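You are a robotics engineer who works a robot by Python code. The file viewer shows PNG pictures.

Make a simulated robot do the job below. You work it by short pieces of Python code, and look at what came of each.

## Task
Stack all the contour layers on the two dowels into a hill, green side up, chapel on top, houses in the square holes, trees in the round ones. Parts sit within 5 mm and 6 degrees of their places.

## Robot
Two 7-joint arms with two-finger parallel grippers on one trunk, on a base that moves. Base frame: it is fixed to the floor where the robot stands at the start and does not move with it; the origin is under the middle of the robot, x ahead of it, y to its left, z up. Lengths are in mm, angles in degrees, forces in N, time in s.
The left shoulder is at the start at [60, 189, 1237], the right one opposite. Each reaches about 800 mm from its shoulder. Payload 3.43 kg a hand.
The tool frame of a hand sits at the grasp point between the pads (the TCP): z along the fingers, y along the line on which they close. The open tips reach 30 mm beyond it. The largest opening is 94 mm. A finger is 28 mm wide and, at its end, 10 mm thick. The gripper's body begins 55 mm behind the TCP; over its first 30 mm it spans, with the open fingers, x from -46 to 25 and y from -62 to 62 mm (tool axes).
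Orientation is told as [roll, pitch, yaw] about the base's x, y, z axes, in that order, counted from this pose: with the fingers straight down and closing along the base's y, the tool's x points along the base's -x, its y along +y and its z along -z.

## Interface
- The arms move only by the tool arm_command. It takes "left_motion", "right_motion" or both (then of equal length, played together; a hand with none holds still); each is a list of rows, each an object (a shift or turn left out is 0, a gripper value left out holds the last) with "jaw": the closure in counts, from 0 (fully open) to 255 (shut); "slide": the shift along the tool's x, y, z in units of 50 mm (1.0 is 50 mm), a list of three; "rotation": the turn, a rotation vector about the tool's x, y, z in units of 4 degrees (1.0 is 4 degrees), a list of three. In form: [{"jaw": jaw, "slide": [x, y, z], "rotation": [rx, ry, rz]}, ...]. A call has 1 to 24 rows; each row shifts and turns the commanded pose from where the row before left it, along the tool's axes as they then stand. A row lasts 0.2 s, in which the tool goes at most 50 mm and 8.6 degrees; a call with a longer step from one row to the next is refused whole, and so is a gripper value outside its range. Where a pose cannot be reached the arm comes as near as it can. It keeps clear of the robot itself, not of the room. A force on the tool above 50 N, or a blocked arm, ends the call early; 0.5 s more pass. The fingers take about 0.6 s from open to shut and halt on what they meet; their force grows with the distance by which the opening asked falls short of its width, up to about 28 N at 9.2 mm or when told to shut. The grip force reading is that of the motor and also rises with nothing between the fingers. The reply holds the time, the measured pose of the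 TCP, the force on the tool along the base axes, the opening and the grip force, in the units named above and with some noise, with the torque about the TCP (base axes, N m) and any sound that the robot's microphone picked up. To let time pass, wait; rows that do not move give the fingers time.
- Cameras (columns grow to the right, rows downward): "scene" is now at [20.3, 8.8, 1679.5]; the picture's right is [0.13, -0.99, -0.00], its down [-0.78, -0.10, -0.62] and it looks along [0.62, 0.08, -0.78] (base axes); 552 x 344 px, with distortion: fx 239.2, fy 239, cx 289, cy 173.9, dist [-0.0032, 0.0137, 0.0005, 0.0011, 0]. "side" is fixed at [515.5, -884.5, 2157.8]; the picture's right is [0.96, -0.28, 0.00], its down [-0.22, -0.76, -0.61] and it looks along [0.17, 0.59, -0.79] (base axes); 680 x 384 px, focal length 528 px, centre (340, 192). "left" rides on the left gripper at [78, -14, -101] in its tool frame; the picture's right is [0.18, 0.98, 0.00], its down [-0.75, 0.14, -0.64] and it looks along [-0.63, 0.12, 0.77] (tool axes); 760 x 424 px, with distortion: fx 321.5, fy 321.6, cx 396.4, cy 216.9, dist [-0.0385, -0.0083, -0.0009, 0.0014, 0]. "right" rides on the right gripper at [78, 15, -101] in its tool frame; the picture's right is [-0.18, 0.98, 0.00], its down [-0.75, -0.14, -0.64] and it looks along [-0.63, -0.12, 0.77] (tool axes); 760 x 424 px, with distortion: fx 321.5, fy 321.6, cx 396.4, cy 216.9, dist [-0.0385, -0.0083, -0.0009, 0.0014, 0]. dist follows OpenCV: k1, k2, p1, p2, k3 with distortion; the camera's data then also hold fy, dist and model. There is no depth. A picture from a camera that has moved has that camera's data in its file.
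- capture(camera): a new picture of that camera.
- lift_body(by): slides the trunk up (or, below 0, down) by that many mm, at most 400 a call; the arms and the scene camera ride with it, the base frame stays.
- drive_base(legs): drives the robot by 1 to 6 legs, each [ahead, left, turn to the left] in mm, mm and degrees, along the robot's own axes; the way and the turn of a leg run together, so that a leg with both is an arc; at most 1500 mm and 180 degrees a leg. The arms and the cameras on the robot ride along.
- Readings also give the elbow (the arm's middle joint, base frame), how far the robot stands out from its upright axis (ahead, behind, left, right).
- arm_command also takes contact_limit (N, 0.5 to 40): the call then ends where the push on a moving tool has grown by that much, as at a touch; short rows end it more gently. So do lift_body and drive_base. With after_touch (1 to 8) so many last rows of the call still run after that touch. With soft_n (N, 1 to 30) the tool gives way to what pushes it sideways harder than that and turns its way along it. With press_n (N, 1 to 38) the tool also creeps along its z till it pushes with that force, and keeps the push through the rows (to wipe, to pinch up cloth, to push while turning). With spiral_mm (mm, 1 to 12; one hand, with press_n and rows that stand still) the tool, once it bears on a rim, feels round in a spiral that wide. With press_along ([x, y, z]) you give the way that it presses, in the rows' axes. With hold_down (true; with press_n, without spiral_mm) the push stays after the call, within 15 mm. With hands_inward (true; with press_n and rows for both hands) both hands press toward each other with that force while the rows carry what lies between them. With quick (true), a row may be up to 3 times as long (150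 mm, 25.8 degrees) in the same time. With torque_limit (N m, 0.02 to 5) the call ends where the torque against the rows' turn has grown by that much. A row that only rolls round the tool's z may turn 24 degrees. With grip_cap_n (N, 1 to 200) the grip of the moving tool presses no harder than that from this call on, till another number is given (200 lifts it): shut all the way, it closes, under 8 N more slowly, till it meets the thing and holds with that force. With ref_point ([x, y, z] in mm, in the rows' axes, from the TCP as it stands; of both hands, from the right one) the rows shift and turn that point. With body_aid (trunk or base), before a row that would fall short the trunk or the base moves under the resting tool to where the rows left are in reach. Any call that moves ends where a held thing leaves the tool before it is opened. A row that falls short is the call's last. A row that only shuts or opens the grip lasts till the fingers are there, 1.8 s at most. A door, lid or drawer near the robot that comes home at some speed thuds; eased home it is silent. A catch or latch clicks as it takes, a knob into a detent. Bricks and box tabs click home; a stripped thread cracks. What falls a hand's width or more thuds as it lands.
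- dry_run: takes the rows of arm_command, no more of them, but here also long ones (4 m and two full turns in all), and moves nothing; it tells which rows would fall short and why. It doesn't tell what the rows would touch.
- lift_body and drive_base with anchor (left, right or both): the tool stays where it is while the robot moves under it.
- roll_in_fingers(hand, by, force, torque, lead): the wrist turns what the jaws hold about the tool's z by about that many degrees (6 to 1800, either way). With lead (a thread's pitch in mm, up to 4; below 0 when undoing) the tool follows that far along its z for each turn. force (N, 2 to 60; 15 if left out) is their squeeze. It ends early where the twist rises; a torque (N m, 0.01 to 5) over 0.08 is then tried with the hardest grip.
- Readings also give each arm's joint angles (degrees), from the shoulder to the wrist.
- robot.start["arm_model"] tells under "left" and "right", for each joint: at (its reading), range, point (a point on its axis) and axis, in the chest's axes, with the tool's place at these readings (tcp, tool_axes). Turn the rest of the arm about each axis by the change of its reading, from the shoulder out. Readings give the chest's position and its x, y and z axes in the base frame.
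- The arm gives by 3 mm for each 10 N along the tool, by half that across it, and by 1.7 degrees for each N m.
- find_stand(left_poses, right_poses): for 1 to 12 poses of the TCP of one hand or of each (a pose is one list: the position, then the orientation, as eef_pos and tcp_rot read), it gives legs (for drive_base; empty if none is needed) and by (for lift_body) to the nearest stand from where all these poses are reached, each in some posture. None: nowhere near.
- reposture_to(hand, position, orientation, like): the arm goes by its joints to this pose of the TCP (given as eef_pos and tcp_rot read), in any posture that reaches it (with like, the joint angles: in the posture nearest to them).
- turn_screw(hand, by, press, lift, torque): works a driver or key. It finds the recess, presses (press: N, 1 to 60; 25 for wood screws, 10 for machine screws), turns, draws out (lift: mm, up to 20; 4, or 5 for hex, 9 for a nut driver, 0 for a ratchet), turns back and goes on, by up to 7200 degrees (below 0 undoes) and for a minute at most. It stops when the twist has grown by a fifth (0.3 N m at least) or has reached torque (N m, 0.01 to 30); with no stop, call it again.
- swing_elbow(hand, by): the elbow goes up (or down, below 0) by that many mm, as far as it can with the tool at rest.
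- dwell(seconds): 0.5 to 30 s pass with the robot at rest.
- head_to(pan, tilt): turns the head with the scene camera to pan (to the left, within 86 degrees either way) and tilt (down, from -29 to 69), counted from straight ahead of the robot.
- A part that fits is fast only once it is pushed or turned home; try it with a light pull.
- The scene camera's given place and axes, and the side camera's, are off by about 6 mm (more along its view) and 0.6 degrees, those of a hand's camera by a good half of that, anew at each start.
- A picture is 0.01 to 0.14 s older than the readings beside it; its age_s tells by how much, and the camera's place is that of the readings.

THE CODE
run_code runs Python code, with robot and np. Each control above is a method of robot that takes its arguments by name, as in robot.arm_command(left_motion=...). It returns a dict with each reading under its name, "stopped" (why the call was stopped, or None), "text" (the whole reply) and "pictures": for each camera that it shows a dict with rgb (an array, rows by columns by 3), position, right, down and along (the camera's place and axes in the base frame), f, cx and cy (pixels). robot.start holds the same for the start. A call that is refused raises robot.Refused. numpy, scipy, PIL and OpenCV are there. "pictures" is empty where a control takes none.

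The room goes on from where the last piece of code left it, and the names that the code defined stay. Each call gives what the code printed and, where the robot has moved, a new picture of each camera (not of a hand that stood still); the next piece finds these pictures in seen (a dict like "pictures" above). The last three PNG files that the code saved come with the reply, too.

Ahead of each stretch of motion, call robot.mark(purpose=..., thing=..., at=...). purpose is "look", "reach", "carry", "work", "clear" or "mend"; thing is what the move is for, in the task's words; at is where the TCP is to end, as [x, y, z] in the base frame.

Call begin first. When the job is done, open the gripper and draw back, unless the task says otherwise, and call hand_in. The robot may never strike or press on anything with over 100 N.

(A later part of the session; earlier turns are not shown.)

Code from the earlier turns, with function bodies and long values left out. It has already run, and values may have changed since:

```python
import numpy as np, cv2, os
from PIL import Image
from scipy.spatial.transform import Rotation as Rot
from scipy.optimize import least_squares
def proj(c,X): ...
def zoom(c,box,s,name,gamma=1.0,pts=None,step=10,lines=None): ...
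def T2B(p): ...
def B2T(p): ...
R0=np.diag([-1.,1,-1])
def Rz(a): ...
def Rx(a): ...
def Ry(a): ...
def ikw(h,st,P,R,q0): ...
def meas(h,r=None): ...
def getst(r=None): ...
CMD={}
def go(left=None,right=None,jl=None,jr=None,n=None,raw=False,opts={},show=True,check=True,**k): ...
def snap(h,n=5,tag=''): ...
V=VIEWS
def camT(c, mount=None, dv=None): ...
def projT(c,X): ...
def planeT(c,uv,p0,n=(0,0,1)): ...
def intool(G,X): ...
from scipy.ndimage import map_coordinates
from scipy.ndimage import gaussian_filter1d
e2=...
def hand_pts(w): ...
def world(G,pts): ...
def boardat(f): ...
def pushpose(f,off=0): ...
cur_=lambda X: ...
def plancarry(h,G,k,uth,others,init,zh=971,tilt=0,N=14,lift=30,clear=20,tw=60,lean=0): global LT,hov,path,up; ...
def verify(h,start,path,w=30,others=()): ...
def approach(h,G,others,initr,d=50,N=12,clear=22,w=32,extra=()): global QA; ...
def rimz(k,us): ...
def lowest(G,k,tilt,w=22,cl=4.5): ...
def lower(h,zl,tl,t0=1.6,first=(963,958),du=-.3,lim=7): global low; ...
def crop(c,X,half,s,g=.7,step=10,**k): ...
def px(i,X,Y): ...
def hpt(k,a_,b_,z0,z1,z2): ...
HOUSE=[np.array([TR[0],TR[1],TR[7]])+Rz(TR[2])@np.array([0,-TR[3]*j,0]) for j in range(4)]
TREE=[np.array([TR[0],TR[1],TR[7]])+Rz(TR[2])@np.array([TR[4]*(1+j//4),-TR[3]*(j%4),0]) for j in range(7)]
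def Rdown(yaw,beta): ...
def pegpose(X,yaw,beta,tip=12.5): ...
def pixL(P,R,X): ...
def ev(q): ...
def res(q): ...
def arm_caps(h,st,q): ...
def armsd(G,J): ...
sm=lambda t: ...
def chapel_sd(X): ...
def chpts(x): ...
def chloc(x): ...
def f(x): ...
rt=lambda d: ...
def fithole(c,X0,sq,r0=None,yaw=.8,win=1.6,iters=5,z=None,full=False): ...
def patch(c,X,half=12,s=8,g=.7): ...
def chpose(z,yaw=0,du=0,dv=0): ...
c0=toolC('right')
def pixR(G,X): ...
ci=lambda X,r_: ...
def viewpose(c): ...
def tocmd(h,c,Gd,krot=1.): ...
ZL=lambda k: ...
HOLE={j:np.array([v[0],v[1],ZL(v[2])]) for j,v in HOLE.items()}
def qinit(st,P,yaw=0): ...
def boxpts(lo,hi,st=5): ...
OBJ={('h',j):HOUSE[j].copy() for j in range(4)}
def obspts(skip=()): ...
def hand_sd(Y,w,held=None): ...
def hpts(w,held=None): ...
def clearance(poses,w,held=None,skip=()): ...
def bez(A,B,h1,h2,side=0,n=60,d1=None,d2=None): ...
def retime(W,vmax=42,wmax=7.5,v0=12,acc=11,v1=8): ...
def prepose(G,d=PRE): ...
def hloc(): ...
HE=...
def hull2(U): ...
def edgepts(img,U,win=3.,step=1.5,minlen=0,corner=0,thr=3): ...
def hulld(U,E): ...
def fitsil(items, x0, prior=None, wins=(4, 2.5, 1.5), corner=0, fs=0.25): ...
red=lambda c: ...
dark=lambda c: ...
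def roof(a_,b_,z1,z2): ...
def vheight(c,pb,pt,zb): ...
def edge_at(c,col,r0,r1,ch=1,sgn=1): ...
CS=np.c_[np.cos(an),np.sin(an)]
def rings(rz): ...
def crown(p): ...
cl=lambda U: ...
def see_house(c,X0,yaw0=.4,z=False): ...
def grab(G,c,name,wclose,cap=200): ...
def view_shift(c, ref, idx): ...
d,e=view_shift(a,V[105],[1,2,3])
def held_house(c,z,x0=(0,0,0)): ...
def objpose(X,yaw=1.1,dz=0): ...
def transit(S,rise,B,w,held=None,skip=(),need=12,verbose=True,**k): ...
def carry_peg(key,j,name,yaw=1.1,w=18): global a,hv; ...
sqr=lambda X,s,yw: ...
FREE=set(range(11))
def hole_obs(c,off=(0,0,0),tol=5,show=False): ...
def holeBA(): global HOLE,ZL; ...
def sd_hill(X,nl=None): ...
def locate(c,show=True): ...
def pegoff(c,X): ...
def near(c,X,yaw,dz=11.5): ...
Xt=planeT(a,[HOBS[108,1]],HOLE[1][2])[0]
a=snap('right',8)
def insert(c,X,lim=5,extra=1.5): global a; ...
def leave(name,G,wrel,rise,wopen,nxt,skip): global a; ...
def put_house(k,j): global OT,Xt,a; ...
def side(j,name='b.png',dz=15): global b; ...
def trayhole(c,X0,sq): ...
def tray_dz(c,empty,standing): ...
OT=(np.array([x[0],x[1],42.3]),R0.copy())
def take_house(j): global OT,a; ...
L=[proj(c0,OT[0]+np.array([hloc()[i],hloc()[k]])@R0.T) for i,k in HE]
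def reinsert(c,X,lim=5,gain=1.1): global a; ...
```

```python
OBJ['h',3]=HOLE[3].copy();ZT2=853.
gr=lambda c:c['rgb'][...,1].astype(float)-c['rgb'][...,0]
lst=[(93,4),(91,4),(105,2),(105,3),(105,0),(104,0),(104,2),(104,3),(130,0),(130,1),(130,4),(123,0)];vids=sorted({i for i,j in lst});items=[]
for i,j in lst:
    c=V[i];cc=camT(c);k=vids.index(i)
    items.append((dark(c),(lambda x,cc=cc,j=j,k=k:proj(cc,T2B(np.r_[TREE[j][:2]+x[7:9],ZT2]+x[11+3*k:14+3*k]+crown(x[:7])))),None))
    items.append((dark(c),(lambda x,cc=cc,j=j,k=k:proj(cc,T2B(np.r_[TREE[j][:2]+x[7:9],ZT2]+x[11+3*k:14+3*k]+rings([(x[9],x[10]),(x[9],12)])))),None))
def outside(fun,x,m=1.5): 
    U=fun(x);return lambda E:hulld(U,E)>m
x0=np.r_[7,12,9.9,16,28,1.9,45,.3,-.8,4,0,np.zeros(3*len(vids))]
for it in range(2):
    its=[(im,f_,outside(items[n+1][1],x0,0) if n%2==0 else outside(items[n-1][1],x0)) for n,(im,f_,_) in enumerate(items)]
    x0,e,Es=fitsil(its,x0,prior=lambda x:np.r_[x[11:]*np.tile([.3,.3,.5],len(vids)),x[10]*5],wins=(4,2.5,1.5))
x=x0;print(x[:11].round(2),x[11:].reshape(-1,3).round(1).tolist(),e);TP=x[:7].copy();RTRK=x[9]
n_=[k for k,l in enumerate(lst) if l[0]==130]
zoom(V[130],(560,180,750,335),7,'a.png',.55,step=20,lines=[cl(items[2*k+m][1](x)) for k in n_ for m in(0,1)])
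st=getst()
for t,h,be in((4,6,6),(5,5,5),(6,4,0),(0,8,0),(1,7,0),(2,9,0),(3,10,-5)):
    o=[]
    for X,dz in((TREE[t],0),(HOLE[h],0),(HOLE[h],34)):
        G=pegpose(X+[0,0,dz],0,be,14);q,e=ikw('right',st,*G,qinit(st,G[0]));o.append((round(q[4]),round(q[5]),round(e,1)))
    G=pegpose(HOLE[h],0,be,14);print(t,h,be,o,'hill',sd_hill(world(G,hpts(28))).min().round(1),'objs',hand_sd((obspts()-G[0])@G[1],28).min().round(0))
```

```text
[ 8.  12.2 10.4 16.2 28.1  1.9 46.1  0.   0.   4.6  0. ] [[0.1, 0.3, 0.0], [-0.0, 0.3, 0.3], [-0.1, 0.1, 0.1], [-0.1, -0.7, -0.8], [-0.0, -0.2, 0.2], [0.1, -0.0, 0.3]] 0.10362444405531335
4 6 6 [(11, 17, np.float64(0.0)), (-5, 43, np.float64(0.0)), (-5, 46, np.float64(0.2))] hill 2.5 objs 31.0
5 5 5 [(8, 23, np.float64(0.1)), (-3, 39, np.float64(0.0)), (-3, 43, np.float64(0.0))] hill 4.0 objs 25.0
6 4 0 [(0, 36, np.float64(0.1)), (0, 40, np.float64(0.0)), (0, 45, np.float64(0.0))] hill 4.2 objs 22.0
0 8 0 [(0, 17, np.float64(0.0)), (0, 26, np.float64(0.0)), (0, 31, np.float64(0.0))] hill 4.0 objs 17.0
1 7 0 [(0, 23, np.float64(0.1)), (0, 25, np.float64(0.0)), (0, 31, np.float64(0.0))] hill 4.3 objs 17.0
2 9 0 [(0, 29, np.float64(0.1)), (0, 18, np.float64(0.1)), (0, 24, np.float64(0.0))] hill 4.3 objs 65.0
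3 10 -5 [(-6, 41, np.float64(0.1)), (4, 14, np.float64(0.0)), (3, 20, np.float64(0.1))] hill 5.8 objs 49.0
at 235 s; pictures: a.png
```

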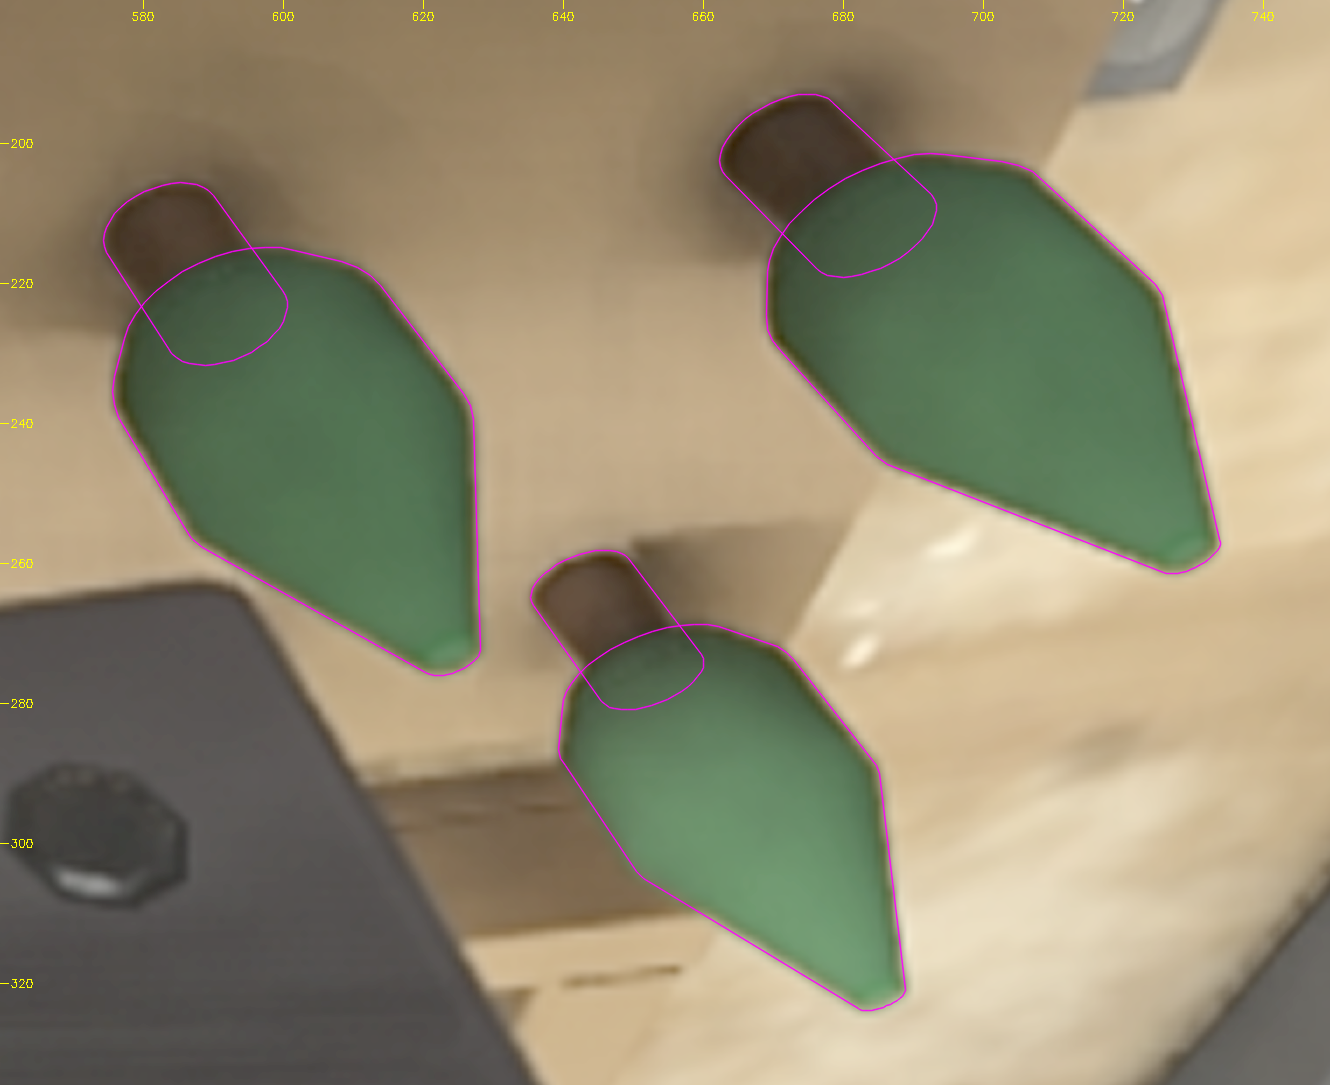

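```python
for j in range(7): TREE[j][2]=ZT2;OBJ['t',j]=TREE[j].copy()
PRE=46
def prepose(G,d=None): return (G[0]+[0,0,PRE if d is None else d],G[1])
CRN=crown(TP);TRK=rings([(RTRK,0),(RTRK,12)])
from matplotlib.path import Path as MPath
MASK=[MPath([(330,148),(460,132),(484,170),(520,268),(600,255),(650,345),(690,430),(140,430),(150,385),(190,300),(268,290),(303,195)])]
MASKB=[MPath([(600,255),(650,345),(690,430),(140,430),(150,385),(190,300)]),MPath([(330,150),(360,150),(374,205),(370,295),(268,300),(303,195)]),MPath([(425,134),(460,132),(484,170),(520,268),(442,282),(425,175)])]
def unmasked(E,M): return ~np.any([m.contains_points(E) for m in M],0) if len(E) else np.zeros(0,bool)
INTRAY=set(range(7))
def tree_items(c,X,fx,M,x0):
    cc=camT(c);im=dark(c);f1=lambda x:proj(cc,T2B(X+fx(x)+CRN));f2=lambda x:proj(cc,T2B(X+fx(x)+TRK));U1=f1(x0);U2=f2(x0)
    return [(im,f1,lambda E:unmasked(E,M)&(hulld(U2,E)>0)),(im,f2,lambda E:unmasked(E,M)&(hulld(U1,E)>1.5))]
def tray_locate(c,skip=None):
    cc=camT(c);x=np.zeros(3);inpic=lambda X:(lambda u:25<u[0]<735 and 18<u[1]<400 and unmasked(u[None],MASK)[0])(projT(c,[X])[0])
    tr=[j for j in INTRAY if j!=skip and inpic(TREE[j]+[0,0,12])];ho=[(HOUSE[j]*[1,1,0]+[0,0,ZT2],1) for j in range(4)]+[(TREE[j],0) for j in range(7) if j not in INTRAY and j!=skip];ho=[h for h in ho if inpic(h[0])]
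    for wins in((7,5),(3,1.5)):
        its=[it for j in tr for it in tree_items(c,TREE[j],lambda x:x,MASK,x)]
        its+=[(dark(c),(lambda x,X=X,sq=sq:proj(cc,T2B(X+x+(sqr(np.zeros(3),10,.4)[:4] if sq else np.c_[3.25*CS,np.zeros(40)])))),None) for X,sq in ho]
        x,e,Es=fitsil(its,x,prior=lambda x:x*.1,wins=wins)
    return x,e,len(tr),len(ho)
def see_tree(c,j,d):
    x=np.zeros(2);fx=lambda x:d+[x[0],x[1],0]
    for wins in((5,3),(2,1.5)): x,e,Es=fitsil(tree_items(c,TREE[j],fx,MASKB,x),x,wins=wins)
    return TREE[j]+fx(x),e,sum(map(len,Es))
print(tray_locate(V[130]),tray_locate(V[123]),tray_locate(V[105]))
r=leave('house',pegpose(TREE[4],0,6,14.3),26,20,34,'tree',());side(3)
d,e,n1,n2=tray_locate(a,4);X,e2,n_=see_tree(a,4,d);print(d.round(2),e,n1,n2,(X-TREE[4]-d).round(2),e2,n_)
zoom(a,(345,100,445,210),8,'a.png',.6,lines=[cl(projT(a,X+CRN)),cl(projT(a,X+TRK))])
```

```text
Traceback (most recent call last):
  File "code157", line 5, in <module>
    from matplotlib.path import Path as MPath
ModuleNotFoundError: No module named 'matplotlib'
at 235 s; pictures: none, as the robot has not moved
```

```python
class MPath:
    def __init__(s,p): s.p=np.array(p,np.float32)
    def contains_points(s,E): return np.array([cv2.pointPolygonTest(s.p,(float(x),float(y)),False)>=0 for x,y in E],bool)
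MASK=[MPath([(330,148),(460,132),(484,170),(520,268),(600,255),(650,345),(690,430),(140,430),(150,385),(190,300),(268,290),(303,195)])]
MASKB=[MPath([(600,255),(650,345),(690,430),(140,430),(150,385),(190,300)]),MPath([(330,150),(360,150),(374,205),(370,295),(268,300),(303,195)]),MPath([(425,134),(460,132),(484,170),(520,268),(442,282),(425,175)])]
def unmasked(E,M): return ~np.any([m.contains_points(E) for m in M],0) if len(E) else np.zeros(0,bool)
INTRAY=set(range(7))
def tree_items(c,X,fx,M,x0):
    cc=camT(c);im=dark(c);f1=lambda x:proj(cc,T2B(X+fx(x)+CRN));f2=lambda x:proj(cc,T2B(X+fx(x)+TRK));U1=f1(x0);U2=f2(x0)
    return [(im,f1,lambda E:unmasked(E,M)&(hulld(U2,E)>0)),(im,f2,lambda E:unmasked(E,M)&(hulld(U1,E)>1.5))]
def tray_locate(c,skip=None):
    cc=camT(c);x=np.zeros(3);inpic=lambda X:(lambda u:25<u[0]<735 and 18<u[1]<400 and unmasked(u[None],MASK)[0])(projT(c,[X])[0])
    tr=[j for j in INTRAY if j!=skip and inpic(TREE[j]+[0,0,12])];ho=[(HOUSE[j]*[1,1,0]+[0,0,ZT2],1) for j in range(4) if c['id']>135]+[(TREE[j],0) for j in range(7) if j not in INTRAY and j!=skip];ho=[h for h in ho if inpic(h[0])]
    for wins in((7,5),(3,1.5)):
        its=[it for j in tr for it in tree_items(c,TREE[j],lambda x:x,MASK,x)]
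        its+=[(dark(c),(lambda x,X=X,sq=sq:proj(cc,T2B(X+x+(sqr(np.zeros(3),10,.4)[:4] if sq else np.c_[3.25*CS,np.zeros(40)])))),None) for X,sq in ho]
        x,e,Es=fitsil(its,x,prior=lambda x:x*.1,wins=wins)
    return x,round(e,2),len(tr),len(ho)
def see_tree(c,j,d):
    x=np.zeros(2);fx=lambda x:d+[x[0],x[1],0]
    for wins in((5,3),(2,1.5)): x,e,Es=fitsil(tree_items(c,TREE[j],fx,MASKB,x),x,wins=wins)
    return TREE[j]+fx(x),round(e,2),sum(map(len,Es))
print(tray_locate(V[130]),tray_locate(V[123]),tray_locate(V[105]))
r=leave('house',pegpose(TREE[4],0,6,14.3),26,20,34,'tree',());side(3)
d,e,n1,n2=tray_locate(a,4);X,e2,n_=see_tree(a,4,d);print(d.round(2),e,n1,n2,(X-TREE[4]-d).round(2),e2,n_)
zoom(a,(345,100,445,210),8,'a.png',.6,lines=[cl(projT(a,X+CRN)),cl(projT(a,X+TRK))])
```

```text
(array([ 0.1, -0. ,  0.3]), 0.1, 3, 0) (array([-0. , -0.3,  0.3]), 0.09, 1, 0) (array([ 0.2, -1.1, -1.2]), 0.09, 2, 0)
path [348.0, 20.0, 0.0, 0.0] rows 13 clear [4, 8, 12, 25, 30, 30, 36, 47, 60, 36, 15, 15, 16]
stopped None q [54.5, 26.2, 24.1, 99.3, 7.2, 25.4, -38.8] t 239.3
[ 0.7 -0.8 -0.1] 0.12 5 0 [-0.1  0.1  0. ] 0.12 95
at 239 s; pictures: scene, right, side, b.png, a.png
```

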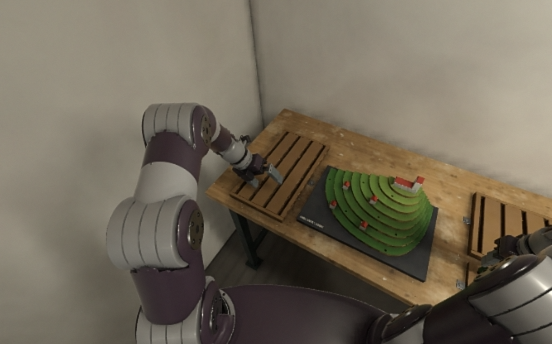

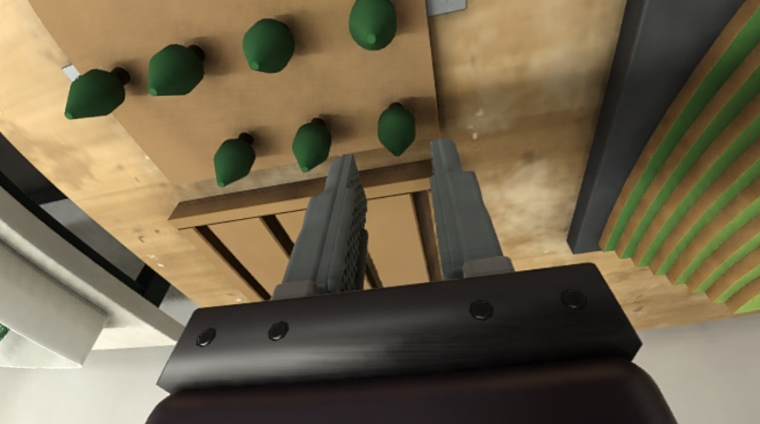

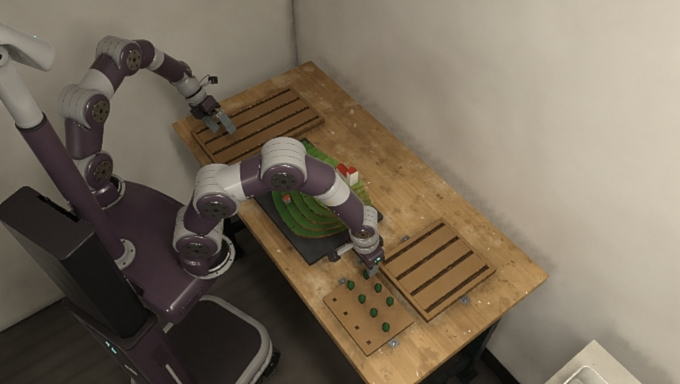

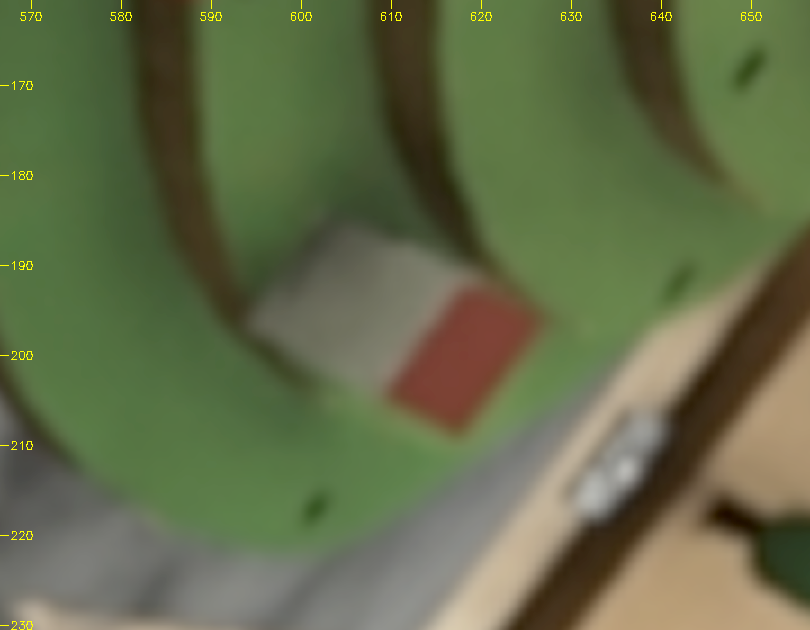

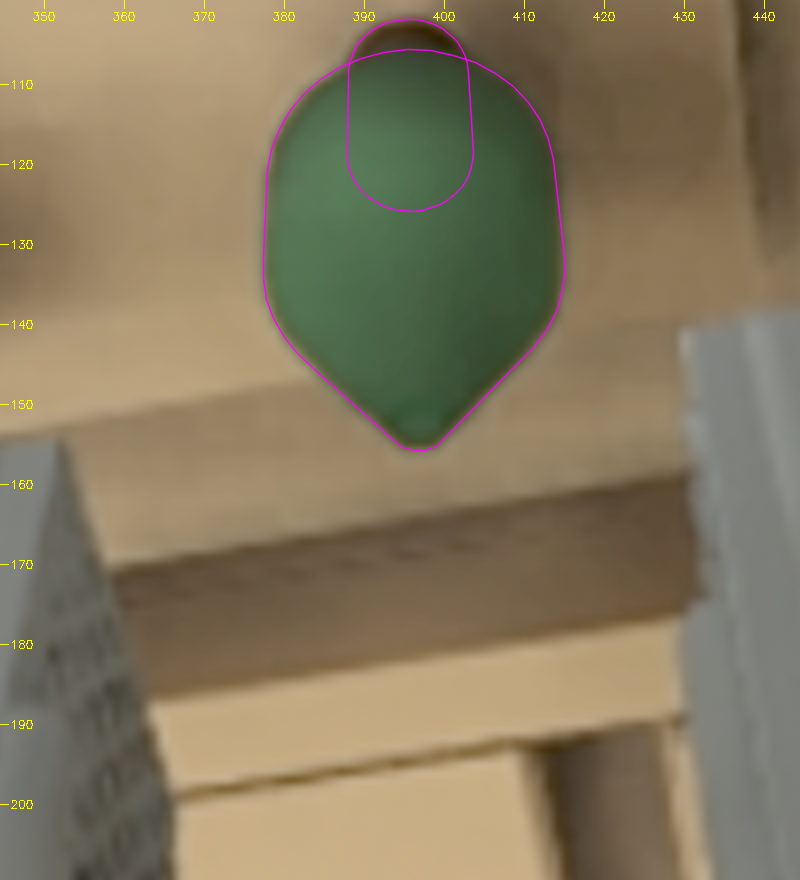

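```python
def take_tree(j,beta):
    global a,OT,V_grasp
    d,e,n1,n2=tray_locate(a,j);X,e2,n_=see_tree(a,j,d);print('pre',d.round(1),e,n1,n2,(X-TREE[j]-d).round(2),e2,n_)
    if e2>.25 or np.linalg.norm(X-TREE[j])>5: return False
    r=grab(pegpose(X+[0,.3,0],0,beta,14.2),a,'tree',29);a=snap('right',8);V_grasp=a
    d2,e,n1,n2=tray_locate(a,j);G=viewpose(a);OT=(intool(G,X-d+d2),G[1].T@np.eye(3));print('grasp',d2.round(1),e,n1,n2,'in tool',OT[0].round(2),np.round(Rot.from_matrix(OT[1]@R0).as_rotvec(degrees=True),1))
    showtree(a,'a.png');return 18.5<r['right_grip_width']<21.5
PEG=rings([(3,-7),(3,0)])
def showtree(c,name,ot=None,extra=[]):
    ot=ot or OT;return zoom(c,(350,115,440,255),7,name,.5,lines=[cl(proj(c0,ot[0]+M@ot[1].T)) for M in(CRN,TRK,PEG)]+extra)
print(take_tree(4,6))
```

```text
pre [ 0.7 -0.8 -0.1] 0.12 5 0 [-0.1  0.1  0. ] 0.12 95
correction [ -0.9   0.7 -47.5]
t 241.0 stopped: None
  left [583.3 223.9 945.3] [  29.1    7.6 -160.4] F [ 0.2 -0.3 -0.4] T [0.02, 0.0, 0.04] w 94.0 0.1 q [9.9, 28.5, 36.7, 78.8, 45.0, 45.1, 130.5]
  right [ 653.7 -466.9  897.7] [-0.2 -6.3  0.1] F [-0.1  0.4 -0.6] T [-0.01, 0.05, -0.06] w 19.6 27.6 q [54.5, 31.4, 27.6, 97.3, 10.3, 18.5, -42.0]
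  > right joints allow a turn about the tool's z of: [210.0, -130.0]
  chest [213.1, -40.3, 1148.0]
   right rows 5 meas-cmd [-0.7  0.3  2.1] [-0.33, -0.25, 0.1]
grasp [-0.3 -0.5  0.2] 0.18 6 0 in tool [ 0.7 -1.7 44.3] [-0.1  6.3  0.1]
True
at 241 s; pictures: scene, right, side, a.png
```

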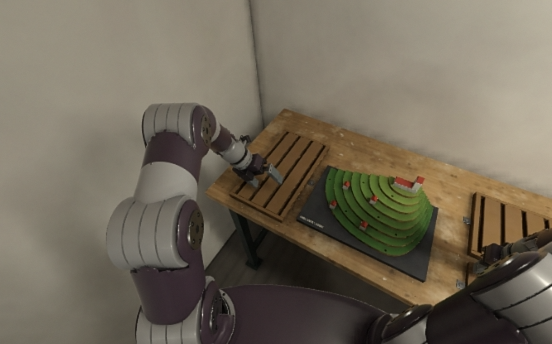

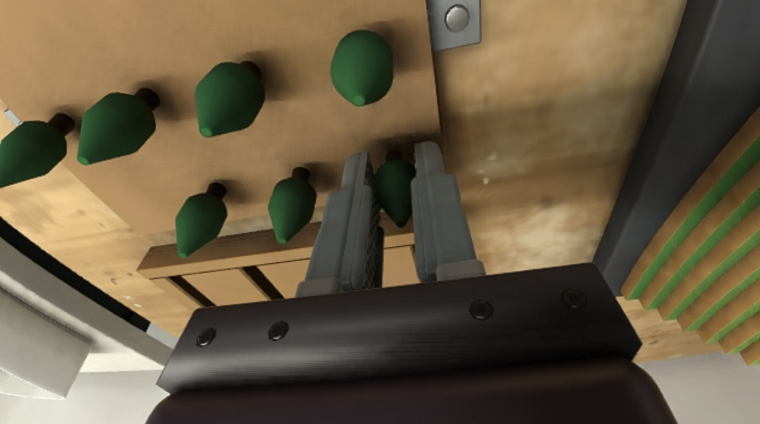

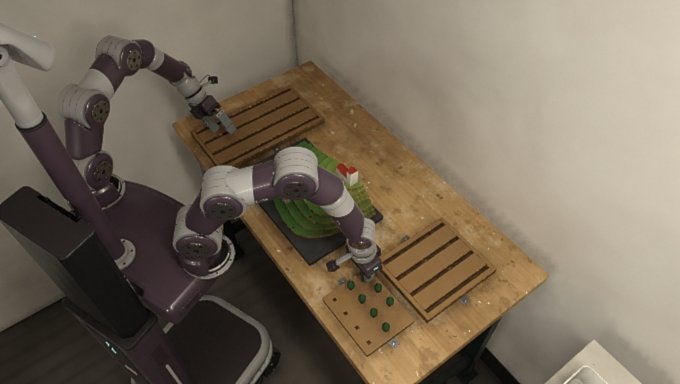

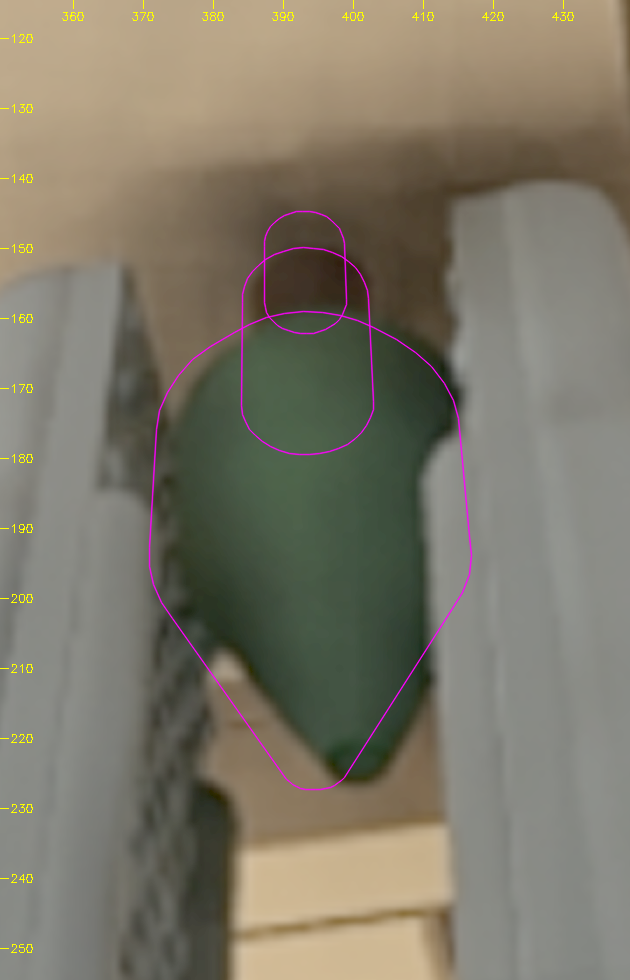

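```python
MASKT=[MPath([(330,148),(369,148),(379,178),(382,205),(385,295),(268,300)]),MPath([(412,134),(460,132),(520,268),(414,285),(408,178),(413,168)])]
def held_tree(c,ot,peg=True):
    im=dark(c);pose=lambda x:(ot[0]+[x[0],x[1],0],Rx(x[2])@Ry(x[3])@ot[1]);F=[(lambda x,M=M:proj(c0,pose(x)[0]+M@pose(x)[1].T)) for M in(CRN,TRK,PEG)][:3 if peg else 2];x=np.zeros(4)
    for wins in((7,),(5,),(3,),(2,1.5)):
        U=[f(x) for f in F];its=[(im,f,(lambda E,k=k:unmasked(E,MASKT)&np.all([hulld(U[m],E)>.7 for m in range(len(F)) if m!=k],0))) for k,f in enumerate(F)]
        x,e,Es=fitsil(its,x,prior=lambda x:x*np.array([.02,.02,.01,.01]),wins=wins)
    return pose(x),x,round(e,2),Es
ot,x,e,Es=held_tree(a,OT,False);print('in tray',ot[0].round(2),x.round(2),e)
OT=(np.array([ot[0][0],-.3,OT[0][2]]),Ry(6.3)@R0)
INTRAY.discard(4);r=carry_peg(('t',4),6,'tree',yaw=0,w=21);o=locate(a)
ot,x,e,Es=held_tree(a,OT);print('held',ot[0].round(2),x.round(2),e,[len(E) for E in Es]);showtree(a,'a.png',ot);side(6,dz=40)
```

```text
in tray [ 0.8 -1.2 44.3] [0.  0.5 2.6 0.4] 0.11
path [563.0, 8.0, 100.0, 0.0] rows 19 clear [-11, -3, 9, 17, 31, 42, 39, 23, 14, 14, 19, 14, 17, 40, 32, 32, 37, 25, 19]
t 245.8 stopped: None
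  left [583.3 224.5 945.3] [  29.1    7.6 -160.4] F [-0.4 -0.5  0. ] T [0.03, 0.03, 0.0] w 94.0 0.2 q [9.9, 28.3, 36.8, 79.0, 45.0, 45.0, 130.4]
  right [745.6  46.8 945.8] [-0.2 -6.3  0.2] F [-0.3  0.   0.1] T [0.0, -0.02, 0.0] w 19.6 28.5 q [-15.0, 50.6, 11.5, 66.3, -5.5, 46.6, 40.7]
  > right joints allow a turn about the tool's z of: [130.0, -210.0]
  chest [213.0, -38.1, 1147.0]
   right rows 19 meas-cmd [ 0.4  1.  -1.4] [-0.2, -0.0, 0.18]
  view 140 holes [4, 5, 6] spots 2 [0.15, 1.42, 0.04, 0.01, -0.06, -0.17] rms 1.12
held [ 0.8 -0.3 44.3] [ 0.1 -0.   0.3 -0.1] 0.12 [44, 13, 13]
at 246 s; pictures: scene, right, side, a.png, b.png
```

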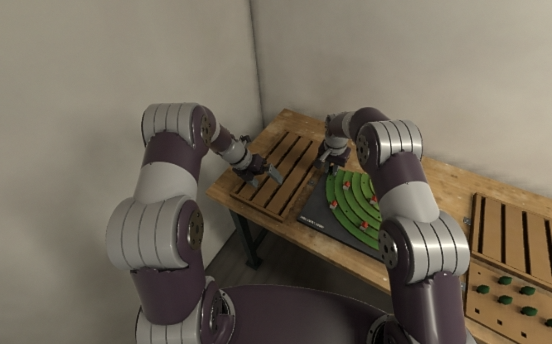

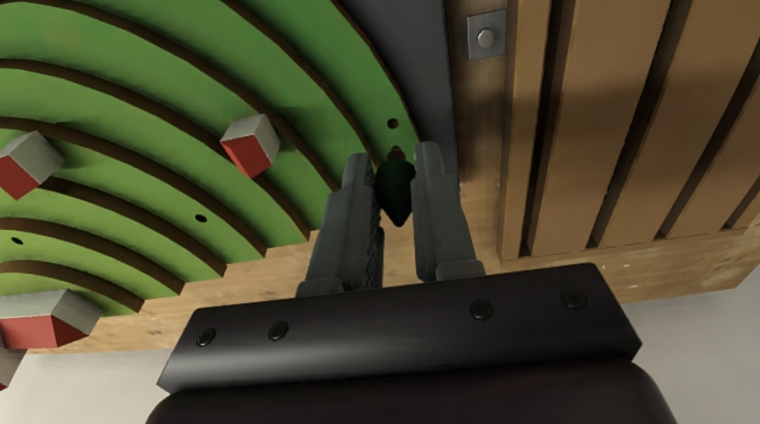

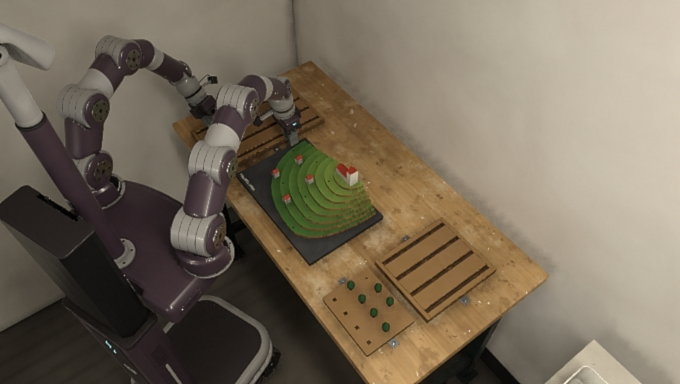

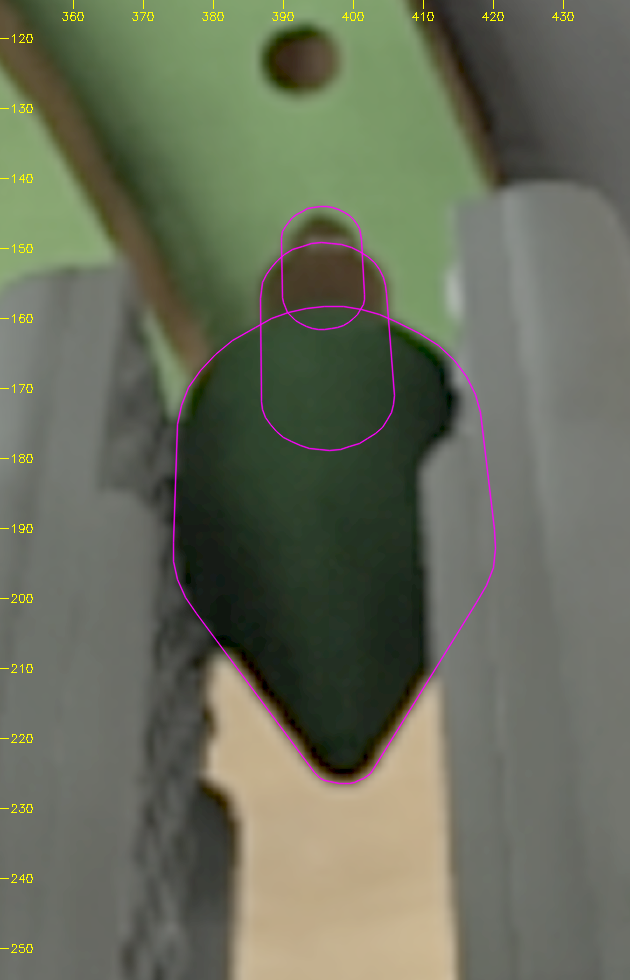

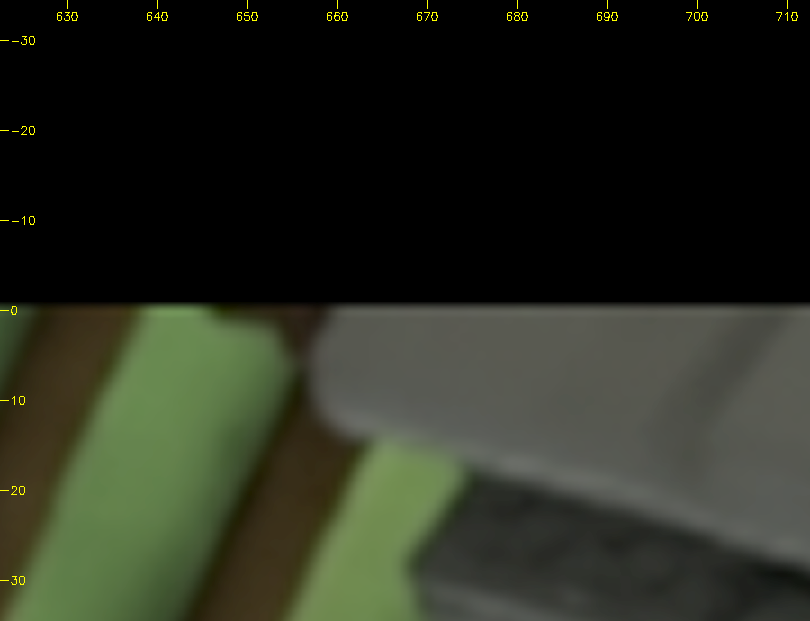

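```python
PEG=rings([(2.1,-7),(2.8,-6),(2.8,0)]);ot,x,e,Es=held_tree(a,OT);print(ot[0].round(2),x.round(2),e);OT=ot
def front_arc(c,X0,r):
    X=np.array(X0,float);im=c['rgb'].astype(float);g=im[...,1]-.35*im[...,0];cc=camT(c);an=np.radians(np.linspace(110,250,25));d=np.c_[np.cos(an),np.sin(an),0*an]
    for win in (2.2,1.6,1.2,1.2):
        rr=np.linspace(r-win,r+win,81);q=proj(cc,T2B((X+d[:,None]*rr[None,:,None]).reshape(-1,3)));pr=map_coordinates(g,[q[:,1],q[:,0]],order=3,mode='nearest').reshape(len(an),81)
        gr_=gaussian_filter1d(pr,3,axis=1,order=1,mode='nearest');w=np.maximum(gr_-.5*gr_.max(1,keepdims=True),0)+1e-12;k=(w*rr).sum(1)/w.sum(1)
        s=least_squares(lambda x:r+d[:,:2]@x-k,[0,0],loss='cauchy',f_scale=.12);X[:2]+=s.x
    return X,round(float(np.median(np.abs(s.fun))),2)
def near_tree(j,o,yaw=0):
    global a,Xt,RH,Xn
    Xt=planeT(a,[o[j]],HOLE[j][2])[0];RH=fithole(a,Xt,False,r0=3.25)[1]/2;Xa_,e=front_arc(a,Xt,RH);bias=Xt-Xa_;print('hole',Xt.round(1),'r',round(RH,2),'arc bias',bias.round(2),pegoff(a,Xt))
    r=near(a,Xt,yaw,11.8);a=snap('right',8);FREE.discard(j);locate(a);Xn,e=front_arc(a,Xt,RH);Xn=Xn+bias;print('by map',pegoff(a,Xt)[0],'by arc',pegoff(a,Xn),e)
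    showtree(a,'a.png',extra=[projT(a,ci(Xn,RH))]);return e
near_tree(6,o)
```

```text
[ 0.9 -0.3 44.3] [ 0.1 -0.   0.3  0. ] 0.09
hole [749.2  45.6 869.1] r 3.34 arc bias [-0.  -0.1  0. ] (array([ 0.3,  1.3, 32.9]), array([-0.5,  0. , -0.1]))
correction [ -0.3  -1.8 -21.1]
t 246.9 stopped: None
  left [583.3 224.5 945.4] [  29.1    7.6 -160.4] F [-0.3  0.7  0. ] T [-0.04, -0.01, -0.01] w 94.0 0.0 q [9.9, 28.2, 36.8, 79.1, 45.0, 45.0, 130.4]
  right [745.3  45.  925.9] [-0.2 -6.3  0.1] F [-0.5  0.2 -0.7] T [-0.02, -0.02, -0.01] w 19.6 28.1 q [-14.8, 52.3, 12.5, 66.1, -5.7, 44.3, 40.9]
  > right joints allow a turn about the tool's z of: [130.0, -210.0]
  chest [213.0, -38.1, 1147.0]
   right rows 3 meas-cmd [ 0.4  1.  -0.2] [-0.53, 0.02, -0.01]
  view 142 holes [5] spots 1 [0.9, 0.72, 0.09, -0.01, -0.02, 0.02] rms 0.15
by map [ 0.3 -1.3 12. ] by arc (array([ 0.4, -1. , 12. ]), array([-0.5,  0.1, -0. ])) 0.03
at 247 s; pictures: scene, right, side, a.png
```

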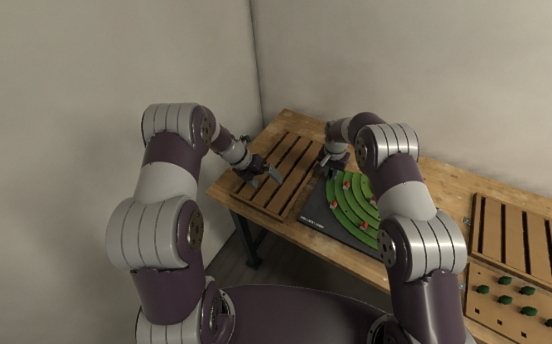

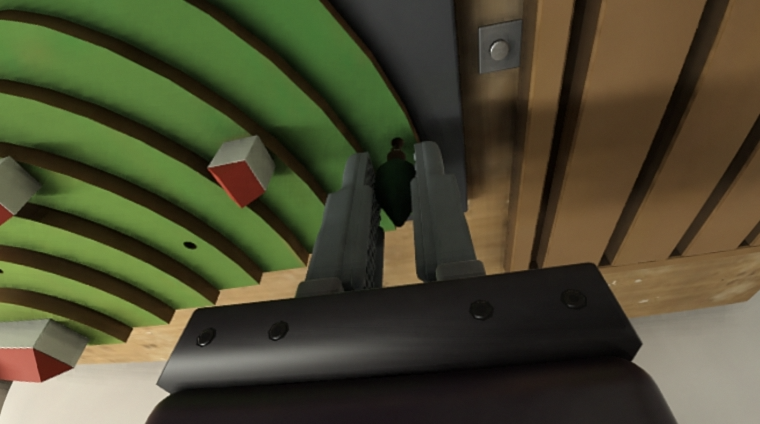

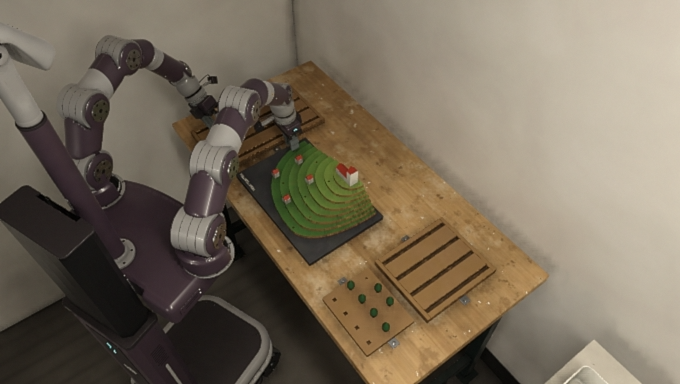

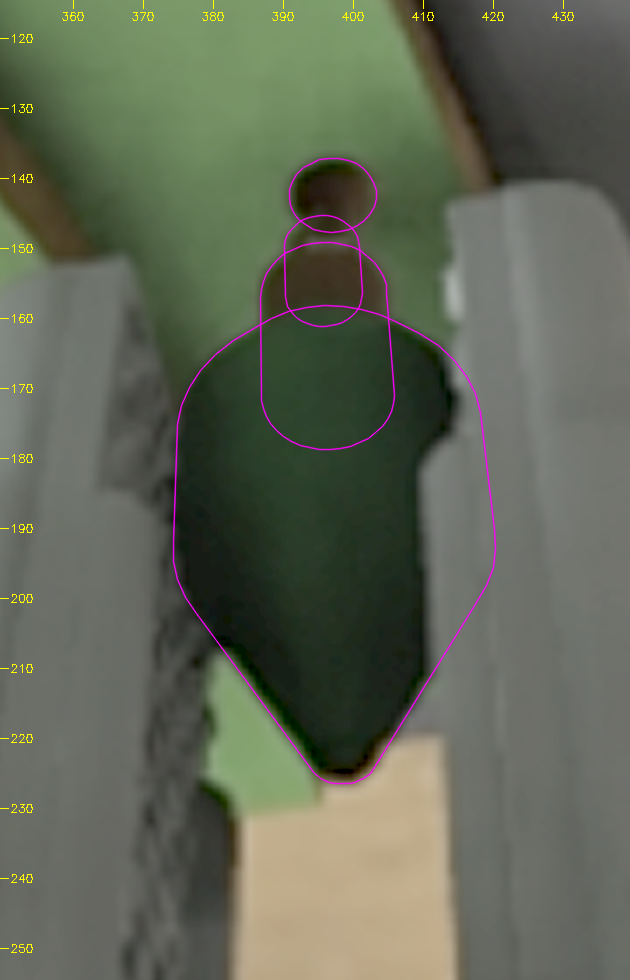

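```python
r=insert(a,Xn,lim=4.5);ot,x,e,Es=held_tree(a,OT,False);print('held change',x.round(2),e);showtree(a,'a.png')
```

```text
stopped: stopped in row 4 (right hand): sank 12.0 of 11.96 F [ 0.6 -1.8  0.3] w 19.6 []
  view 143 holes [5] spots 0 [0.66, 1.04, -0.26, 0.02, 0.01, 0.01] rms 0.24
(array([-0.2,  0.5, -0.2]), array([-0.5,  0. ,  0. ]))
held change [ 4.7  3.6 -7.  11.1] 0.33
at 248 s; pictures: scene, right, side, a.png
```

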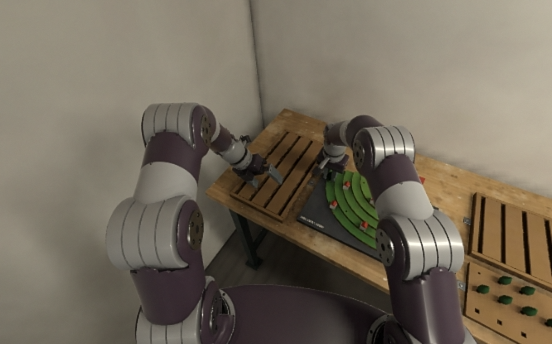

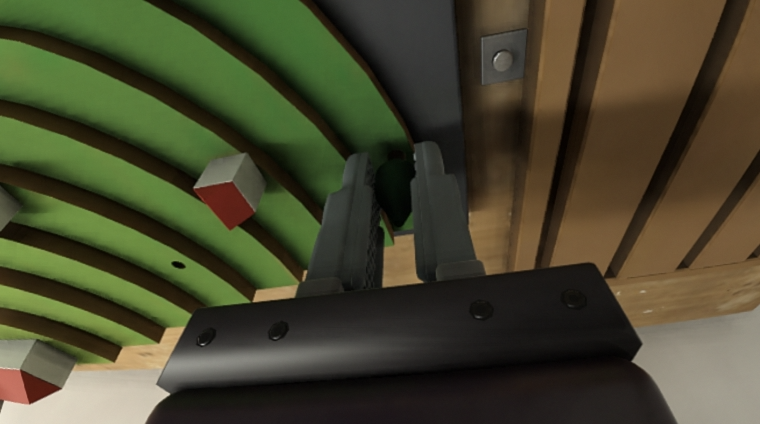

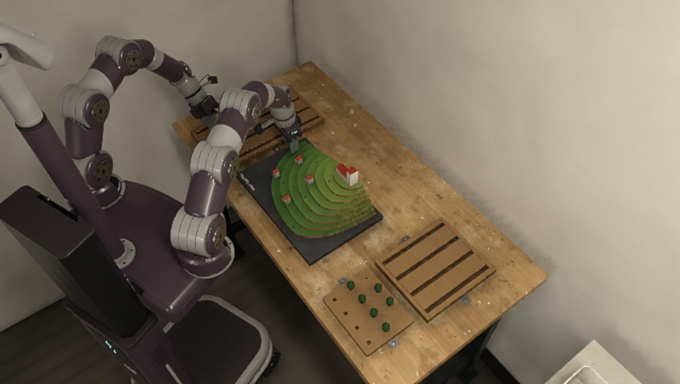

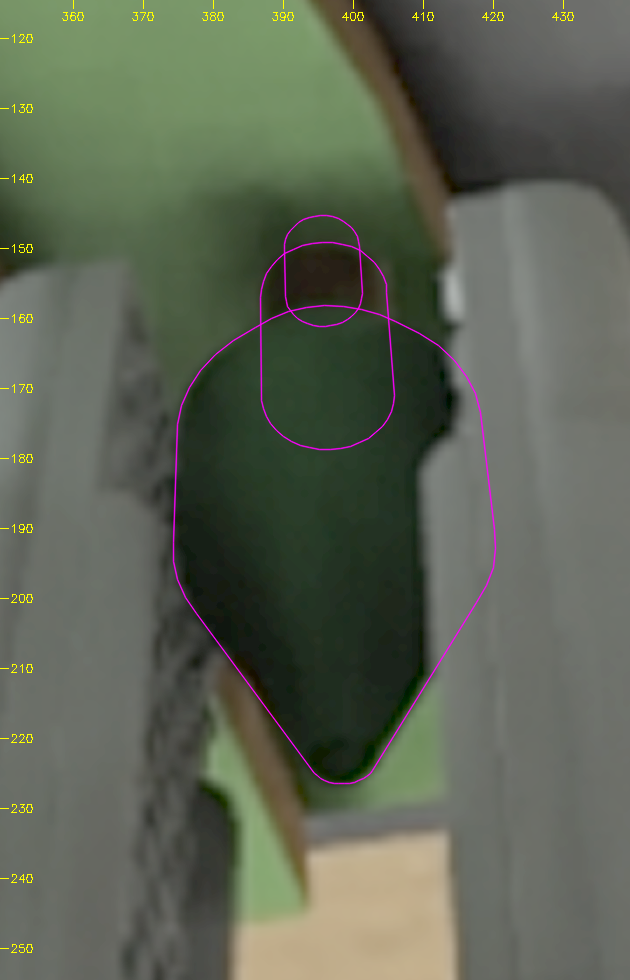

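```python
OBJ['t',4]=HOLE[6].copy()
r=leave('tree',pegpose(TREE[5],0,5,14.3),31,34,34,'tree',())
if r and r['stopped'] is None: print(take_tree(5,5))
```

```text
path [586.0, 50.0, 0.0, 0.0] rows 19 clear [5, 5, 12, 25, 32, 30, 15, 13, 20, 19, 20, 28, 46, 68, 62, 35, 15, 15, 17]
stopped None q [60.2, 30.3, 24.6, 90.5, 6.6, 30.7, -43.9] t 253.9
pre [ 0.6  0.  -0.2] 0.12 4 1 [-0. -0.  0.] 0.12 96
correction [  0.3  -0.4 -42.3]
t 255.7 stopped: None
  left [582.7 223.2 945.9] [  29.1    7.6 -160.4] F [-0.1  0.1 -0.9] T [0.02, 0.0, 0.0] w 94.0 0.1 q [9.9, 28.5, 36.7, 78.8, 44.9, 45.1, 130.5]
  right [ 656.7 -517.3  895.8] [ 0.  -5.   0.3] F [-0.3 -0.8  0.3] T [-0.0, -0.01, 0.0] w 19.6 27.9 q [60.1, 35.5, 26.8, 88.2, 7.2, 25.7, -44.6]
  > right joints allow a turn about the tool's z of: [210.0, -120.0]
  chest [214.1, -40.7, 1148.8]
   right rows 5 meas-cmd [ 0.5  1.1 -5.1] [0.18, -0.04, 0.43]
grasp [ 0.5 -0.1 -0.3] 0.21 5 1 in tool [ 1.4 -0.6 43.9] [0.  5.  0.3]
True
at 256 s; pictures: scene, right, side, a.png
```

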